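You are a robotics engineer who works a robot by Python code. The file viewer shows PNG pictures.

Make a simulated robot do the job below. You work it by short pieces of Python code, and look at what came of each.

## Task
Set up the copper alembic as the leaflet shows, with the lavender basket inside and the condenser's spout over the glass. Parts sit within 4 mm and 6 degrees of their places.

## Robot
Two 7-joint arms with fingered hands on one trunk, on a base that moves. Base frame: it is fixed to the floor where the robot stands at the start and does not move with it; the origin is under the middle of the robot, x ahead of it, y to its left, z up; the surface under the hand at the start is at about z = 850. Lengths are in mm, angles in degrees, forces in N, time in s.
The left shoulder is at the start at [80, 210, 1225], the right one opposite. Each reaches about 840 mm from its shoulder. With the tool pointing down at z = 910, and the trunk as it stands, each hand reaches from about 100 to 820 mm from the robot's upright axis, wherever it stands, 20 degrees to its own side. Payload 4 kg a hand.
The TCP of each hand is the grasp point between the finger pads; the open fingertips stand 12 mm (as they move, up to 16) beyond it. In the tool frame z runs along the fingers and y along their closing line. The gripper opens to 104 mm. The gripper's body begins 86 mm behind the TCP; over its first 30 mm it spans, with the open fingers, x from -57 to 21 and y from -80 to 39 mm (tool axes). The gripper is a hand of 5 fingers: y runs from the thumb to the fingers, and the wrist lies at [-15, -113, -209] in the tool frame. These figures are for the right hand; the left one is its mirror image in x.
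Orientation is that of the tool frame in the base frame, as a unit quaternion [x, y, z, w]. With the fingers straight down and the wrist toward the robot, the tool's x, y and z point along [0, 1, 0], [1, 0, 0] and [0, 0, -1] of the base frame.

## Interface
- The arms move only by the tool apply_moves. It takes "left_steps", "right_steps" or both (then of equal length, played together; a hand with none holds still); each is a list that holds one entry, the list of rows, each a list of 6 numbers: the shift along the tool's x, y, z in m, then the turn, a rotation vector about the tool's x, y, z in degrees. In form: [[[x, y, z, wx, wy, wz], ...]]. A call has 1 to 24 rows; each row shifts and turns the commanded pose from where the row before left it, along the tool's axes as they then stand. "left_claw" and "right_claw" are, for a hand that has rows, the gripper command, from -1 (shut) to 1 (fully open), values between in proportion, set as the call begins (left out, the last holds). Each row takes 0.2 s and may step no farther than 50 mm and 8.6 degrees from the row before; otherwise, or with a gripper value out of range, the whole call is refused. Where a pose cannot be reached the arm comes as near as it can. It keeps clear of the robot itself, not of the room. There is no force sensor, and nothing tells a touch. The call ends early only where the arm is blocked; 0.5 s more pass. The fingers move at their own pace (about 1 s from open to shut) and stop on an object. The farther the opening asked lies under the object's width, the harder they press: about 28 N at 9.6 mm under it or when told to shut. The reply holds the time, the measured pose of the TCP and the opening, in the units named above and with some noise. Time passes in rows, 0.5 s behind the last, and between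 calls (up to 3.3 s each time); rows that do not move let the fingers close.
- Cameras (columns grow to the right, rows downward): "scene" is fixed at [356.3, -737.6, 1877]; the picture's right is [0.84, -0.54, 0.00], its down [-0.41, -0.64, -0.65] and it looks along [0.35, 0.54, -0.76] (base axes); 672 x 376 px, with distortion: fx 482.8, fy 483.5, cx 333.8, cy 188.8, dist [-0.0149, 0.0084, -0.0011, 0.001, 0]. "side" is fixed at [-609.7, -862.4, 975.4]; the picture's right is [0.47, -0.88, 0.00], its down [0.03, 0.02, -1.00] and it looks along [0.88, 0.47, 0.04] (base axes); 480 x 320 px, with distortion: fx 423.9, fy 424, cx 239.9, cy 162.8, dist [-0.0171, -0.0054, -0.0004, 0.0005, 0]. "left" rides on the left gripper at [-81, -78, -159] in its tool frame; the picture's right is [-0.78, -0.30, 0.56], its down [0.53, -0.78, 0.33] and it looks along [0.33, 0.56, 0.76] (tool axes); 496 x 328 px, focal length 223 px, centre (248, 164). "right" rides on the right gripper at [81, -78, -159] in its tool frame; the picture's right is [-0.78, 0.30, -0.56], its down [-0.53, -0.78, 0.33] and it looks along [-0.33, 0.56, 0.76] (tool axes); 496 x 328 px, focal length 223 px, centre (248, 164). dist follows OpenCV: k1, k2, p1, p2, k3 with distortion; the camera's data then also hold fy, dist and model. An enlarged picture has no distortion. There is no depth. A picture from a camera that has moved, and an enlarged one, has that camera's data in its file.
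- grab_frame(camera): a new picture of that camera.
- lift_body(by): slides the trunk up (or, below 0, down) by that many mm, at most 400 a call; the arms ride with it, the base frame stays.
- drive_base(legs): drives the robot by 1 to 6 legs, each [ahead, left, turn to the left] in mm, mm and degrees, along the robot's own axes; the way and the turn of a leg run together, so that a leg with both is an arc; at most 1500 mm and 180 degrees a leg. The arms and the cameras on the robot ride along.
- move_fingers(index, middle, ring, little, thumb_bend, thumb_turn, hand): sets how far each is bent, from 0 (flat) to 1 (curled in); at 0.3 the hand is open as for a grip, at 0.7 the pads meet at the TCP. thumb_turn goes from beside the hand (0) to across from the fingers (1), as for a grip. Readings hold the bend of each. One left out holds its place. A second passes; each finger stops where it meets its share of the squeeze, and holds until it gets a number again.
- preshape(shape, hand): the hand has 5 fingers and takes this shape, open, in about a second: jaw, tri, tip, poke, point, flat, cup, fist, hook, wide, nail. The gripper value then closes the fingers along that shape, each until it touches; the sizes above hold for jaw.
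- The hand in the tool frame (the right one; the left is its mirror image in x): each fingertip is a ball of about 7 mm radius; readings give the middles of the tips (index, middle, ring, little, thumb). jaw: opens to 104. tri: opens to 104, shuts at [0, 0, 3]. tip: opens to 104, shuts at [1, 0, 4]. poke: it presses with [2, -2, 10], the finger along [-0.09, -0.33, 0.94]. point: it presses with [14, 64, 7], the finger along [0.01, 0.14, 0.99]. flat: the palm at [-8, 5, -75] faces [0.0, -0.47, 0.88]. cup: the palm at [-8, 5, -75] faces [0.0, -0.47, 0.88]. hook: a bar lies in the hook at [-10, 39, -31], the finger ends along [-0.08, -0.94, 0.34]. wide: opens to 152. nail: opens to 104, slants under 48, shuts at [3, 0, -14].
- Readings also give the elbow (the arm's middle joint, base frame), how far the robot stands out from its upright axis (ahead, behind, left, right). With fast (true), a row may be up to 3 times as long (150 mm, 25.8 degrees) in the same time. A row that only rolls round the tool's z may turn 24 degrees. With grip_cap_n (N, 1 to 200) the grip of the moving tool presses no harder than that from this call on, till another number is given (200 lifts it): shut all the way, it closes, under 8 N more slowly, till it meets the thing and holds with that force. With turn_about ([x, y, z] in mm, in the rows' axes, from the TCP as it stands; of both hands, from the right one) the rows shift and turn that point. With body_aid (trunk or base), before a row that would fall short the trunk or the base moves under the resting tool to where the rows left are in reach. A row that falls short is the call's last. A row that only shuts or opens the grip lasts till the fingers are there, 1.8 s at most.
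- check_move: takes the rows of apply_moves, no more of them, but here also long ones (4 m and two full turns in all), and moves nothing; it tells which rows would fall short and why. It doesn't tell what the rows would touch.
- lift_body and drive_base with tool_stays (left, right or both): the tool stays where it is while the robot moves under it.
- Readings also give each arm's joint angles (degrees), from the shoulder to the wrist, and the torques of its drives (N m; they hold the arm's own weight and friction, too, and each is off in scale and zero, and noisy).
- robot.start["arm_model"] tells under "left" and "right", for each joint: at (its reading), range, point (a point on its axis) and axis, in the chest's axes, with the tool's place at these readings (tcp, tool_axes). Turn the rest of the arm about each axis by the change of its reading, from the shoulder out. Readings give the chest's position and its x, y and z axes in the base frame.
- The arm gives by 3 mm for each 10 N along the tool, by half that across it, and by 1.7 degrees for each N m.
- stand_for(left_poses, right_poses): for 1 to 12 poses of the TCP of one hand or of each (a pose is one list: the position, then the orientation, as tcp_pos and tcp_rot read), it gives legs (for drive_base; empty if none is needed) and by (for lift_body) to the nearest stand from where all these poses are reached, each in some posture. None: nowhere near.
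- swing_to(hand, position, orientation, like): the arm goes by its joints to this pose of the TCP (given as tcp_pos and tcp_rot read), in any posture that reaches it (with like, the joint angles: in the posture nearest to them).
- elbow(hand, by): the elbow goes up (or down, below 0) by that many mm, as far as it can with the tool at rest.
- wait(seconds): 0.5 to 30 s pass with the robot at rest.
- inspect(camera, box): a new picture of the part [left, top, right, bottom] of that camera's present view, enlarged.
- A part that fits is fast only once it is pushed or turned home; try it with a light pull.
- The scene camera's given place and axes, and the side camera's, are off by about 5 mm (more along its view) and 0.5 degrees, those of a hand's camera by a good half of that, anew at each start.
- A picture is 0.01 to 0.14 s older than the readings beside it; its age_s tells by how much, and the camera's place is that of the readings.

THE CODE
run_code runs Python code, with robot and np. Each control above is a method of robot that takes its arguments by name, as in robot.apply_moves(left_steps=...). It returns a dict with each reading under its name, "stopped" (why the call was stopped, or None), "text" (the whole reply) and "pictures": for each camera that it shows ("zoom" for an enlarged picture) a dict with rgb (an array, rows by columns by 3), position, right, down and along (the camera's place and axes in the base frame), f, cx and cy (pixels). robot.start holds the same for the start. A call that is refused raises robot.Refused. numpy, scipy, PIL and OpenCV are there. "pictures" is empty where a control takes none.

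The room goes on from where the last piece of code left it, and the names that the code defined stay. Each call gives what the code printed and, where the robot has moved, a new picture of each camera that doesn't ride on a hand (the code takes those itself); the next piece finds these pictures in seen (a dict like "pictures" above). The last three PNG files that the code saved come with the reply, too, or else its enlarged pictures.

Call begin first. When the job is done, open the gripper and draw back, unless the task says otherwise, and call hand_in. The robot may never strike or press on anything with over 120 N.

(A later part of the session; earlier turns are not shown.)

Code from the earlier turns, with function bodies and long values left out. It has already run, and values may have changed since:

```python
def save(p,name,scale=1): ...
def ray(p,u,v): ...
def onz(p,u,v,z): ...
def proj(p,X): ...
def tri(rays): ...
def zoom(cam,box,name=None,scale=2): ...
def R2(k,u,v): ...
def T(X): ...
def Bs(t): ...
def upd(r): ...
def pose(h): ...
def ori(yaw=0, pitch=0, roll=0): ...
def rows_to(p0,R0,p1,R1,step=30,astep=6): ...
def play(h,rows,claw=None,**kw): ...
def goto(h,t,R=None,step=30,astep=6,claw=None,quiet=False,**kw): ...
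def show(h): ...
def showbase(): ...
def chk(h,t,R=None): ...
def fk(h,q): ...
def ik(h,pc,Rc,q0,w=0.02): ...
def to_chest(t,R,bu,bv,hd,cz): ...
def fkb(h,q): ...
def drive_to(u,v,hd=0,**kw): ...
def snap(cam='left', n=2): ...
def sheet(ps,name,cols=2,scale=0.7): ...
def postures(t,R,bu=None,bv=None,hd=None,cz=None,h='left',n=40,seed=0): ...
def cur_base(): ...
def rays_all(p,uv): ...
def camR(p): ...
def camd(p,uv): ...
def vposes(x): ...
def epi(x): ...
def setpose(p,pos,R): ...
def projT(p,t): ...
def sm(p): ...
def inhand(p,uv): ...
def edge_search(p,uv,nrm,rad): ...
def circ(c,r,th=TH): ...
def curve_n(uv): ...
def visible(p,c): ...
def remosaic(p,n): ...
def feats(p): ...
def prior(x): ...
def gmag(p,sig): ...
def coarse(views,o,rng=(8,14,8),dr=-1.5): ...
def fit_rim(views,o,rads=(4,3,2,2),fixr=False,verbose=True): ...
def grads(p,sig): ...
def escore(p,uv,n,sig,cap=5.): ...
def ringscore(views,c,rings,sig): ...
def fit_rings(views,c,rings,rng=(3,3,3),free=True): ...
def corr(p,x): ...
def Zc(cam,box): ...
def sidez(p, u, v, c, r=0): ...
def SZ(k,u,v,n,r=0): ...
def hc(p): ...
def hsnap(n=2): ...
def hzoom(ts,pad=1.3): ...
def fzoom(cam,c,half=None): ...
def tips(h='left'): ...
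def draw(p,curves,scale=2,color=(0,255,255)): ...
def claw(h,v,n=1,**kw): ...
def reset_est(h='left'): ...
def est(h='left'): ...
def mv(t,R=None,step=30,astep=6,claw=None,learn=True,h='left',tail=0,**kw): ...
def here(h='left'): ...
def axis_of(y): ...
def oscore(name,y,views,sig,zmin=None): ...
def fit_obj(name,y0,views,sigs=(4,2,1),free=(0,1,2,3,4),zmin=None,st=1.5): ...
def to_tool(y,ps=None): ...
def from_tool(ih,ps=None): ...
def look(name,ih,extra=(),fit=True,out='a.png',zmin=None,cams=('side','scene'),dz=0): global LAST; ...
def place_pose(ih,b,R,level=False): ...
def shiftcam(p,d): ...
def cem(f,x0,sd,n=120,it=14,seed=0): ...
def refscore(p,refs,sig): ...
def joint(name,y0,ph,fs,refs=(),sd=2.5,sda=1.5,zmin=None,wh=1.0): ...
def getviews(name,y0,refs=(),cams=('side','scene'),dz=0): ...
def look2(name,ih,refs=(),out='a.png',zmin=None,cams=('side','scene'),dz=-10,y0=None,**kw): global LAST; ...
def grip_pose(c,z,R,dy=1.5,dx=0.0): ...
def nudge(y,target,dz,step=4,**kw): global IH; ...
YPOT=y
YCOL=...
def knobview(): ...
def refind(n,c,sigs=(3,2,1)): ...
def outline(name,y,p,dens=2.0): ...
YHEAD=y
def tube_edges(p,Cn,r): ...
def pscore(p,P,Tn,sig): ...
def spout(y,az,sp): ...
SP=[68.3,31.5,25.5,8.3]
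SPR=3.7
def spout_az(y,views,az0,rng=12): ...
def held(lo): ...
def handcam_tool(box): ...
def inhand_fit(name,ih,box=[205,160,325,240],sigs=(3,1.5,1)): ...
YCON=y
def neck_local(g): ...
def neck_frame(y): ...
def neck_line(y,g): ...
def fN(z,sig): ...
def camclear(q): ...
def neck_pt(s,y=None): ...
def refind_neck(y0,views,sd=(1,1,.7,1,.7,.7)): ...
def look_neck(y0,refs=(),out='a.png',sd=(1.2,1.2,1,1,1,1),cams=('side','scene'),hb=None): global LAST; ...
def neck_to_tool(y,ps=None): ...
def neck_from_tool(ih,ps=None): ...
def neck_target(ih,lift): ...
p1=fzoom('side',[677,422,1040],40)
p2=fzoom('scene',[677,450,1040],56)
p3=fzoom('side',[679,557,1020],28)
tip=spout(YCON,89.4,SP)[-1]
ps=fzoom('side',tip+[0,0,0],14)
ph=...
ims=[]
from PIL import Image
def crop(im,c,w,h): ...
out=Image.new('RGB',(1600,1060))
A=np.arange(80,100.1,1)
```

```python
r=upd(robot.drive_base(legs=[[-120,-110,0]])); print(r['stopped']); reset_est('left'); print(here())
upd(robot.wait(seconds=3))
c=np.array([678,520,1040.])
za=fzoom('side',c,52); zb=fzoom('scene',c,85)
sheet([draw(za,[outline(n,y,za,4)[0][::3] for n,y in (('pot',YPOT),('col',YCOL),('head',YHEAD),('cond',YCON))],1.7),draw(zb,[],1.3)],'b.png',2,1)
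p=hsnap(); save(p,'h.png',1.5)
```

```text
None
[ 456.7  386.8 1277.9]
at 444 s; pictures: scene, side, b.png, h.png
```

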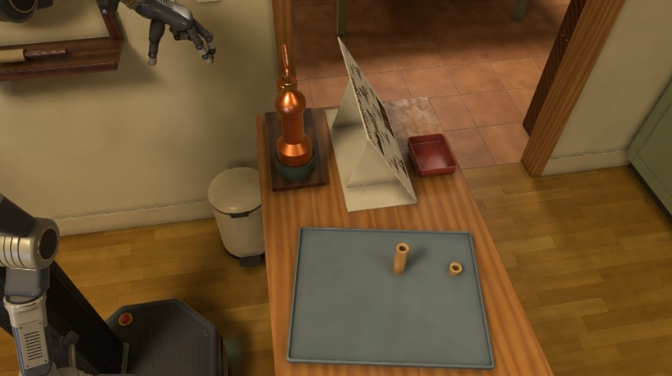

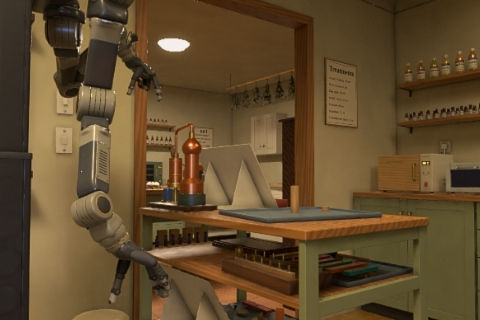

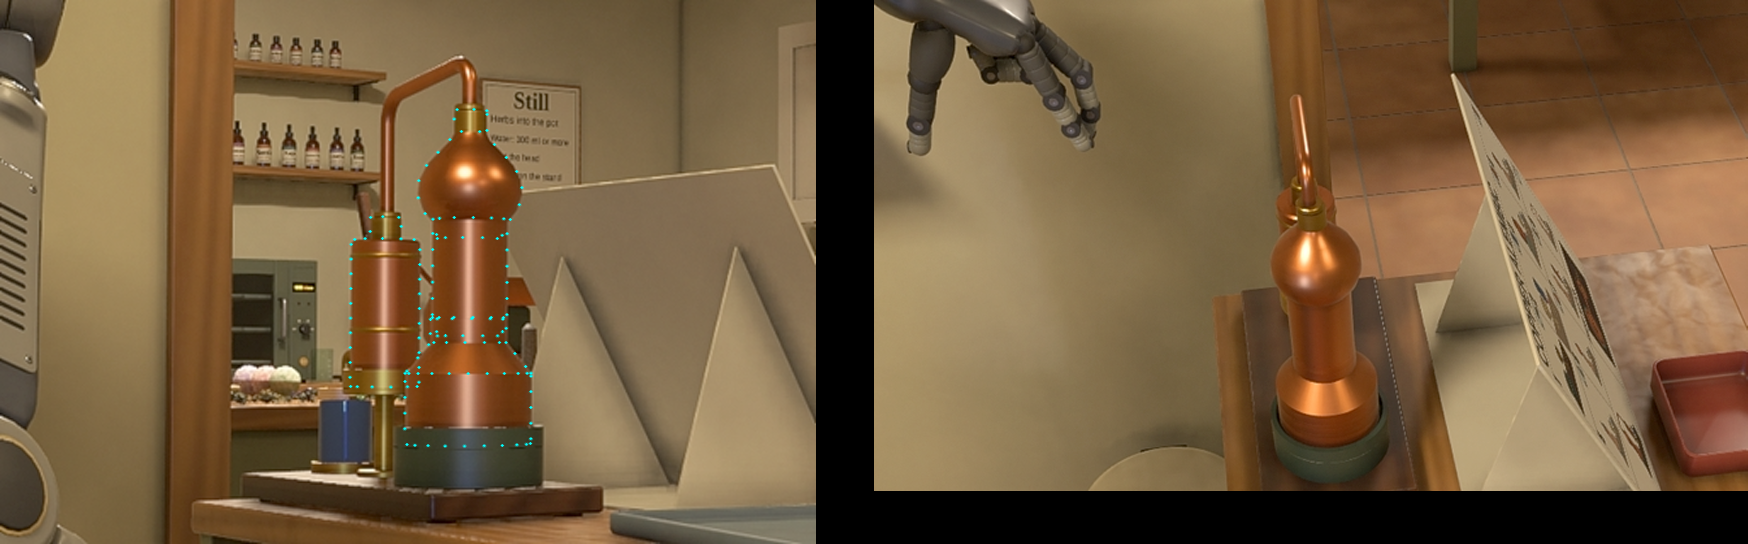

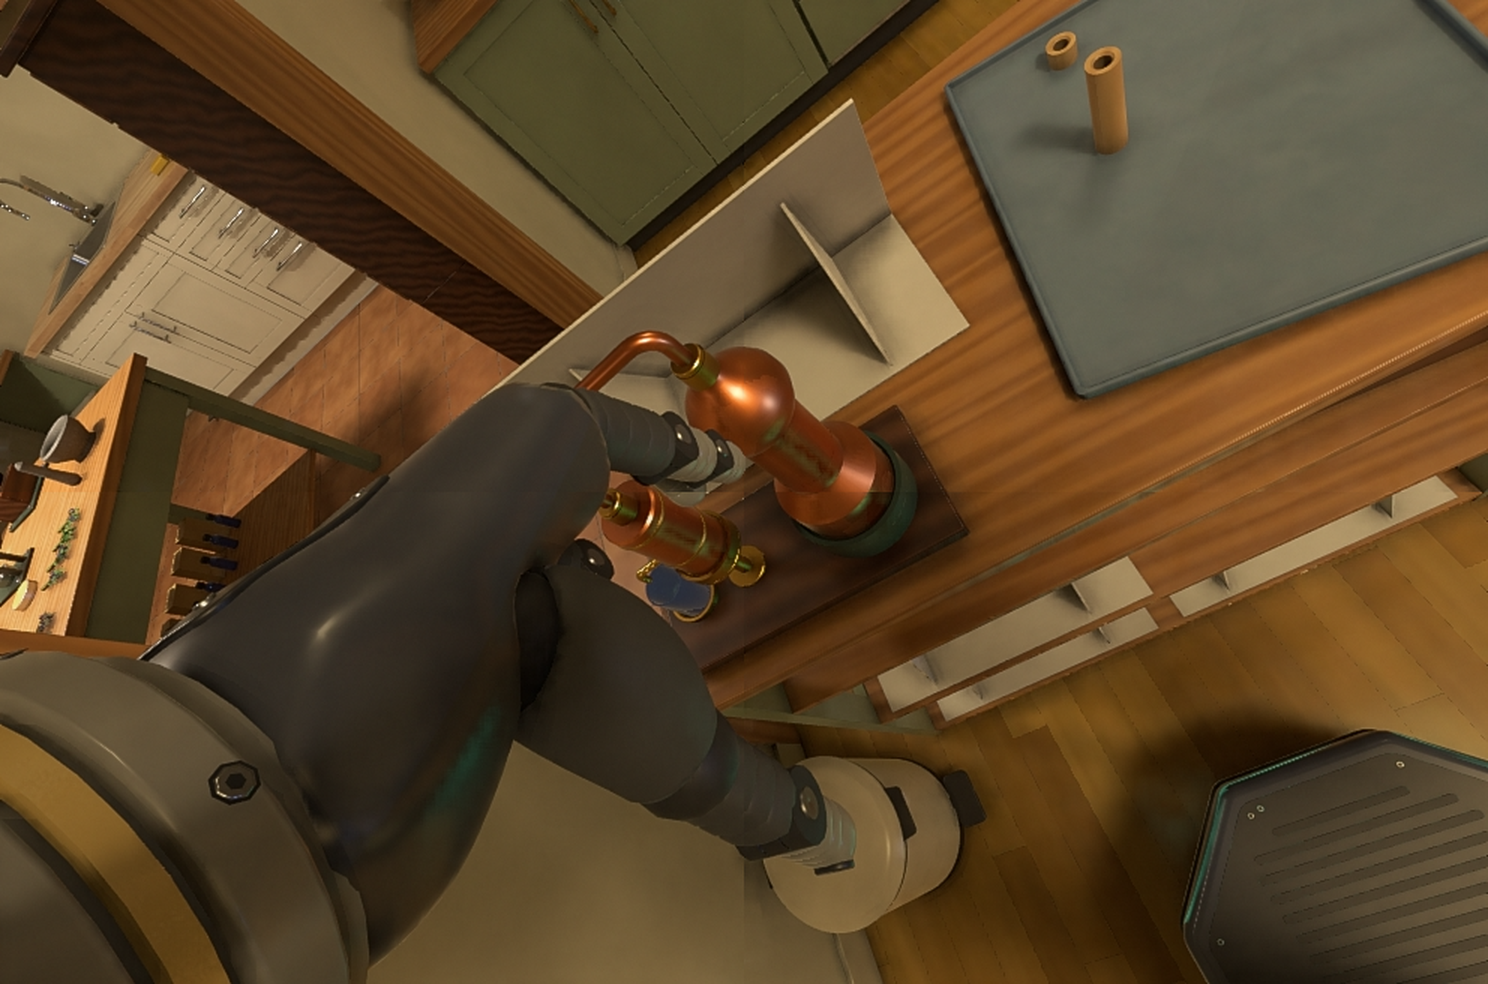

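Request:
hand_in()

```text
Handed in.
```

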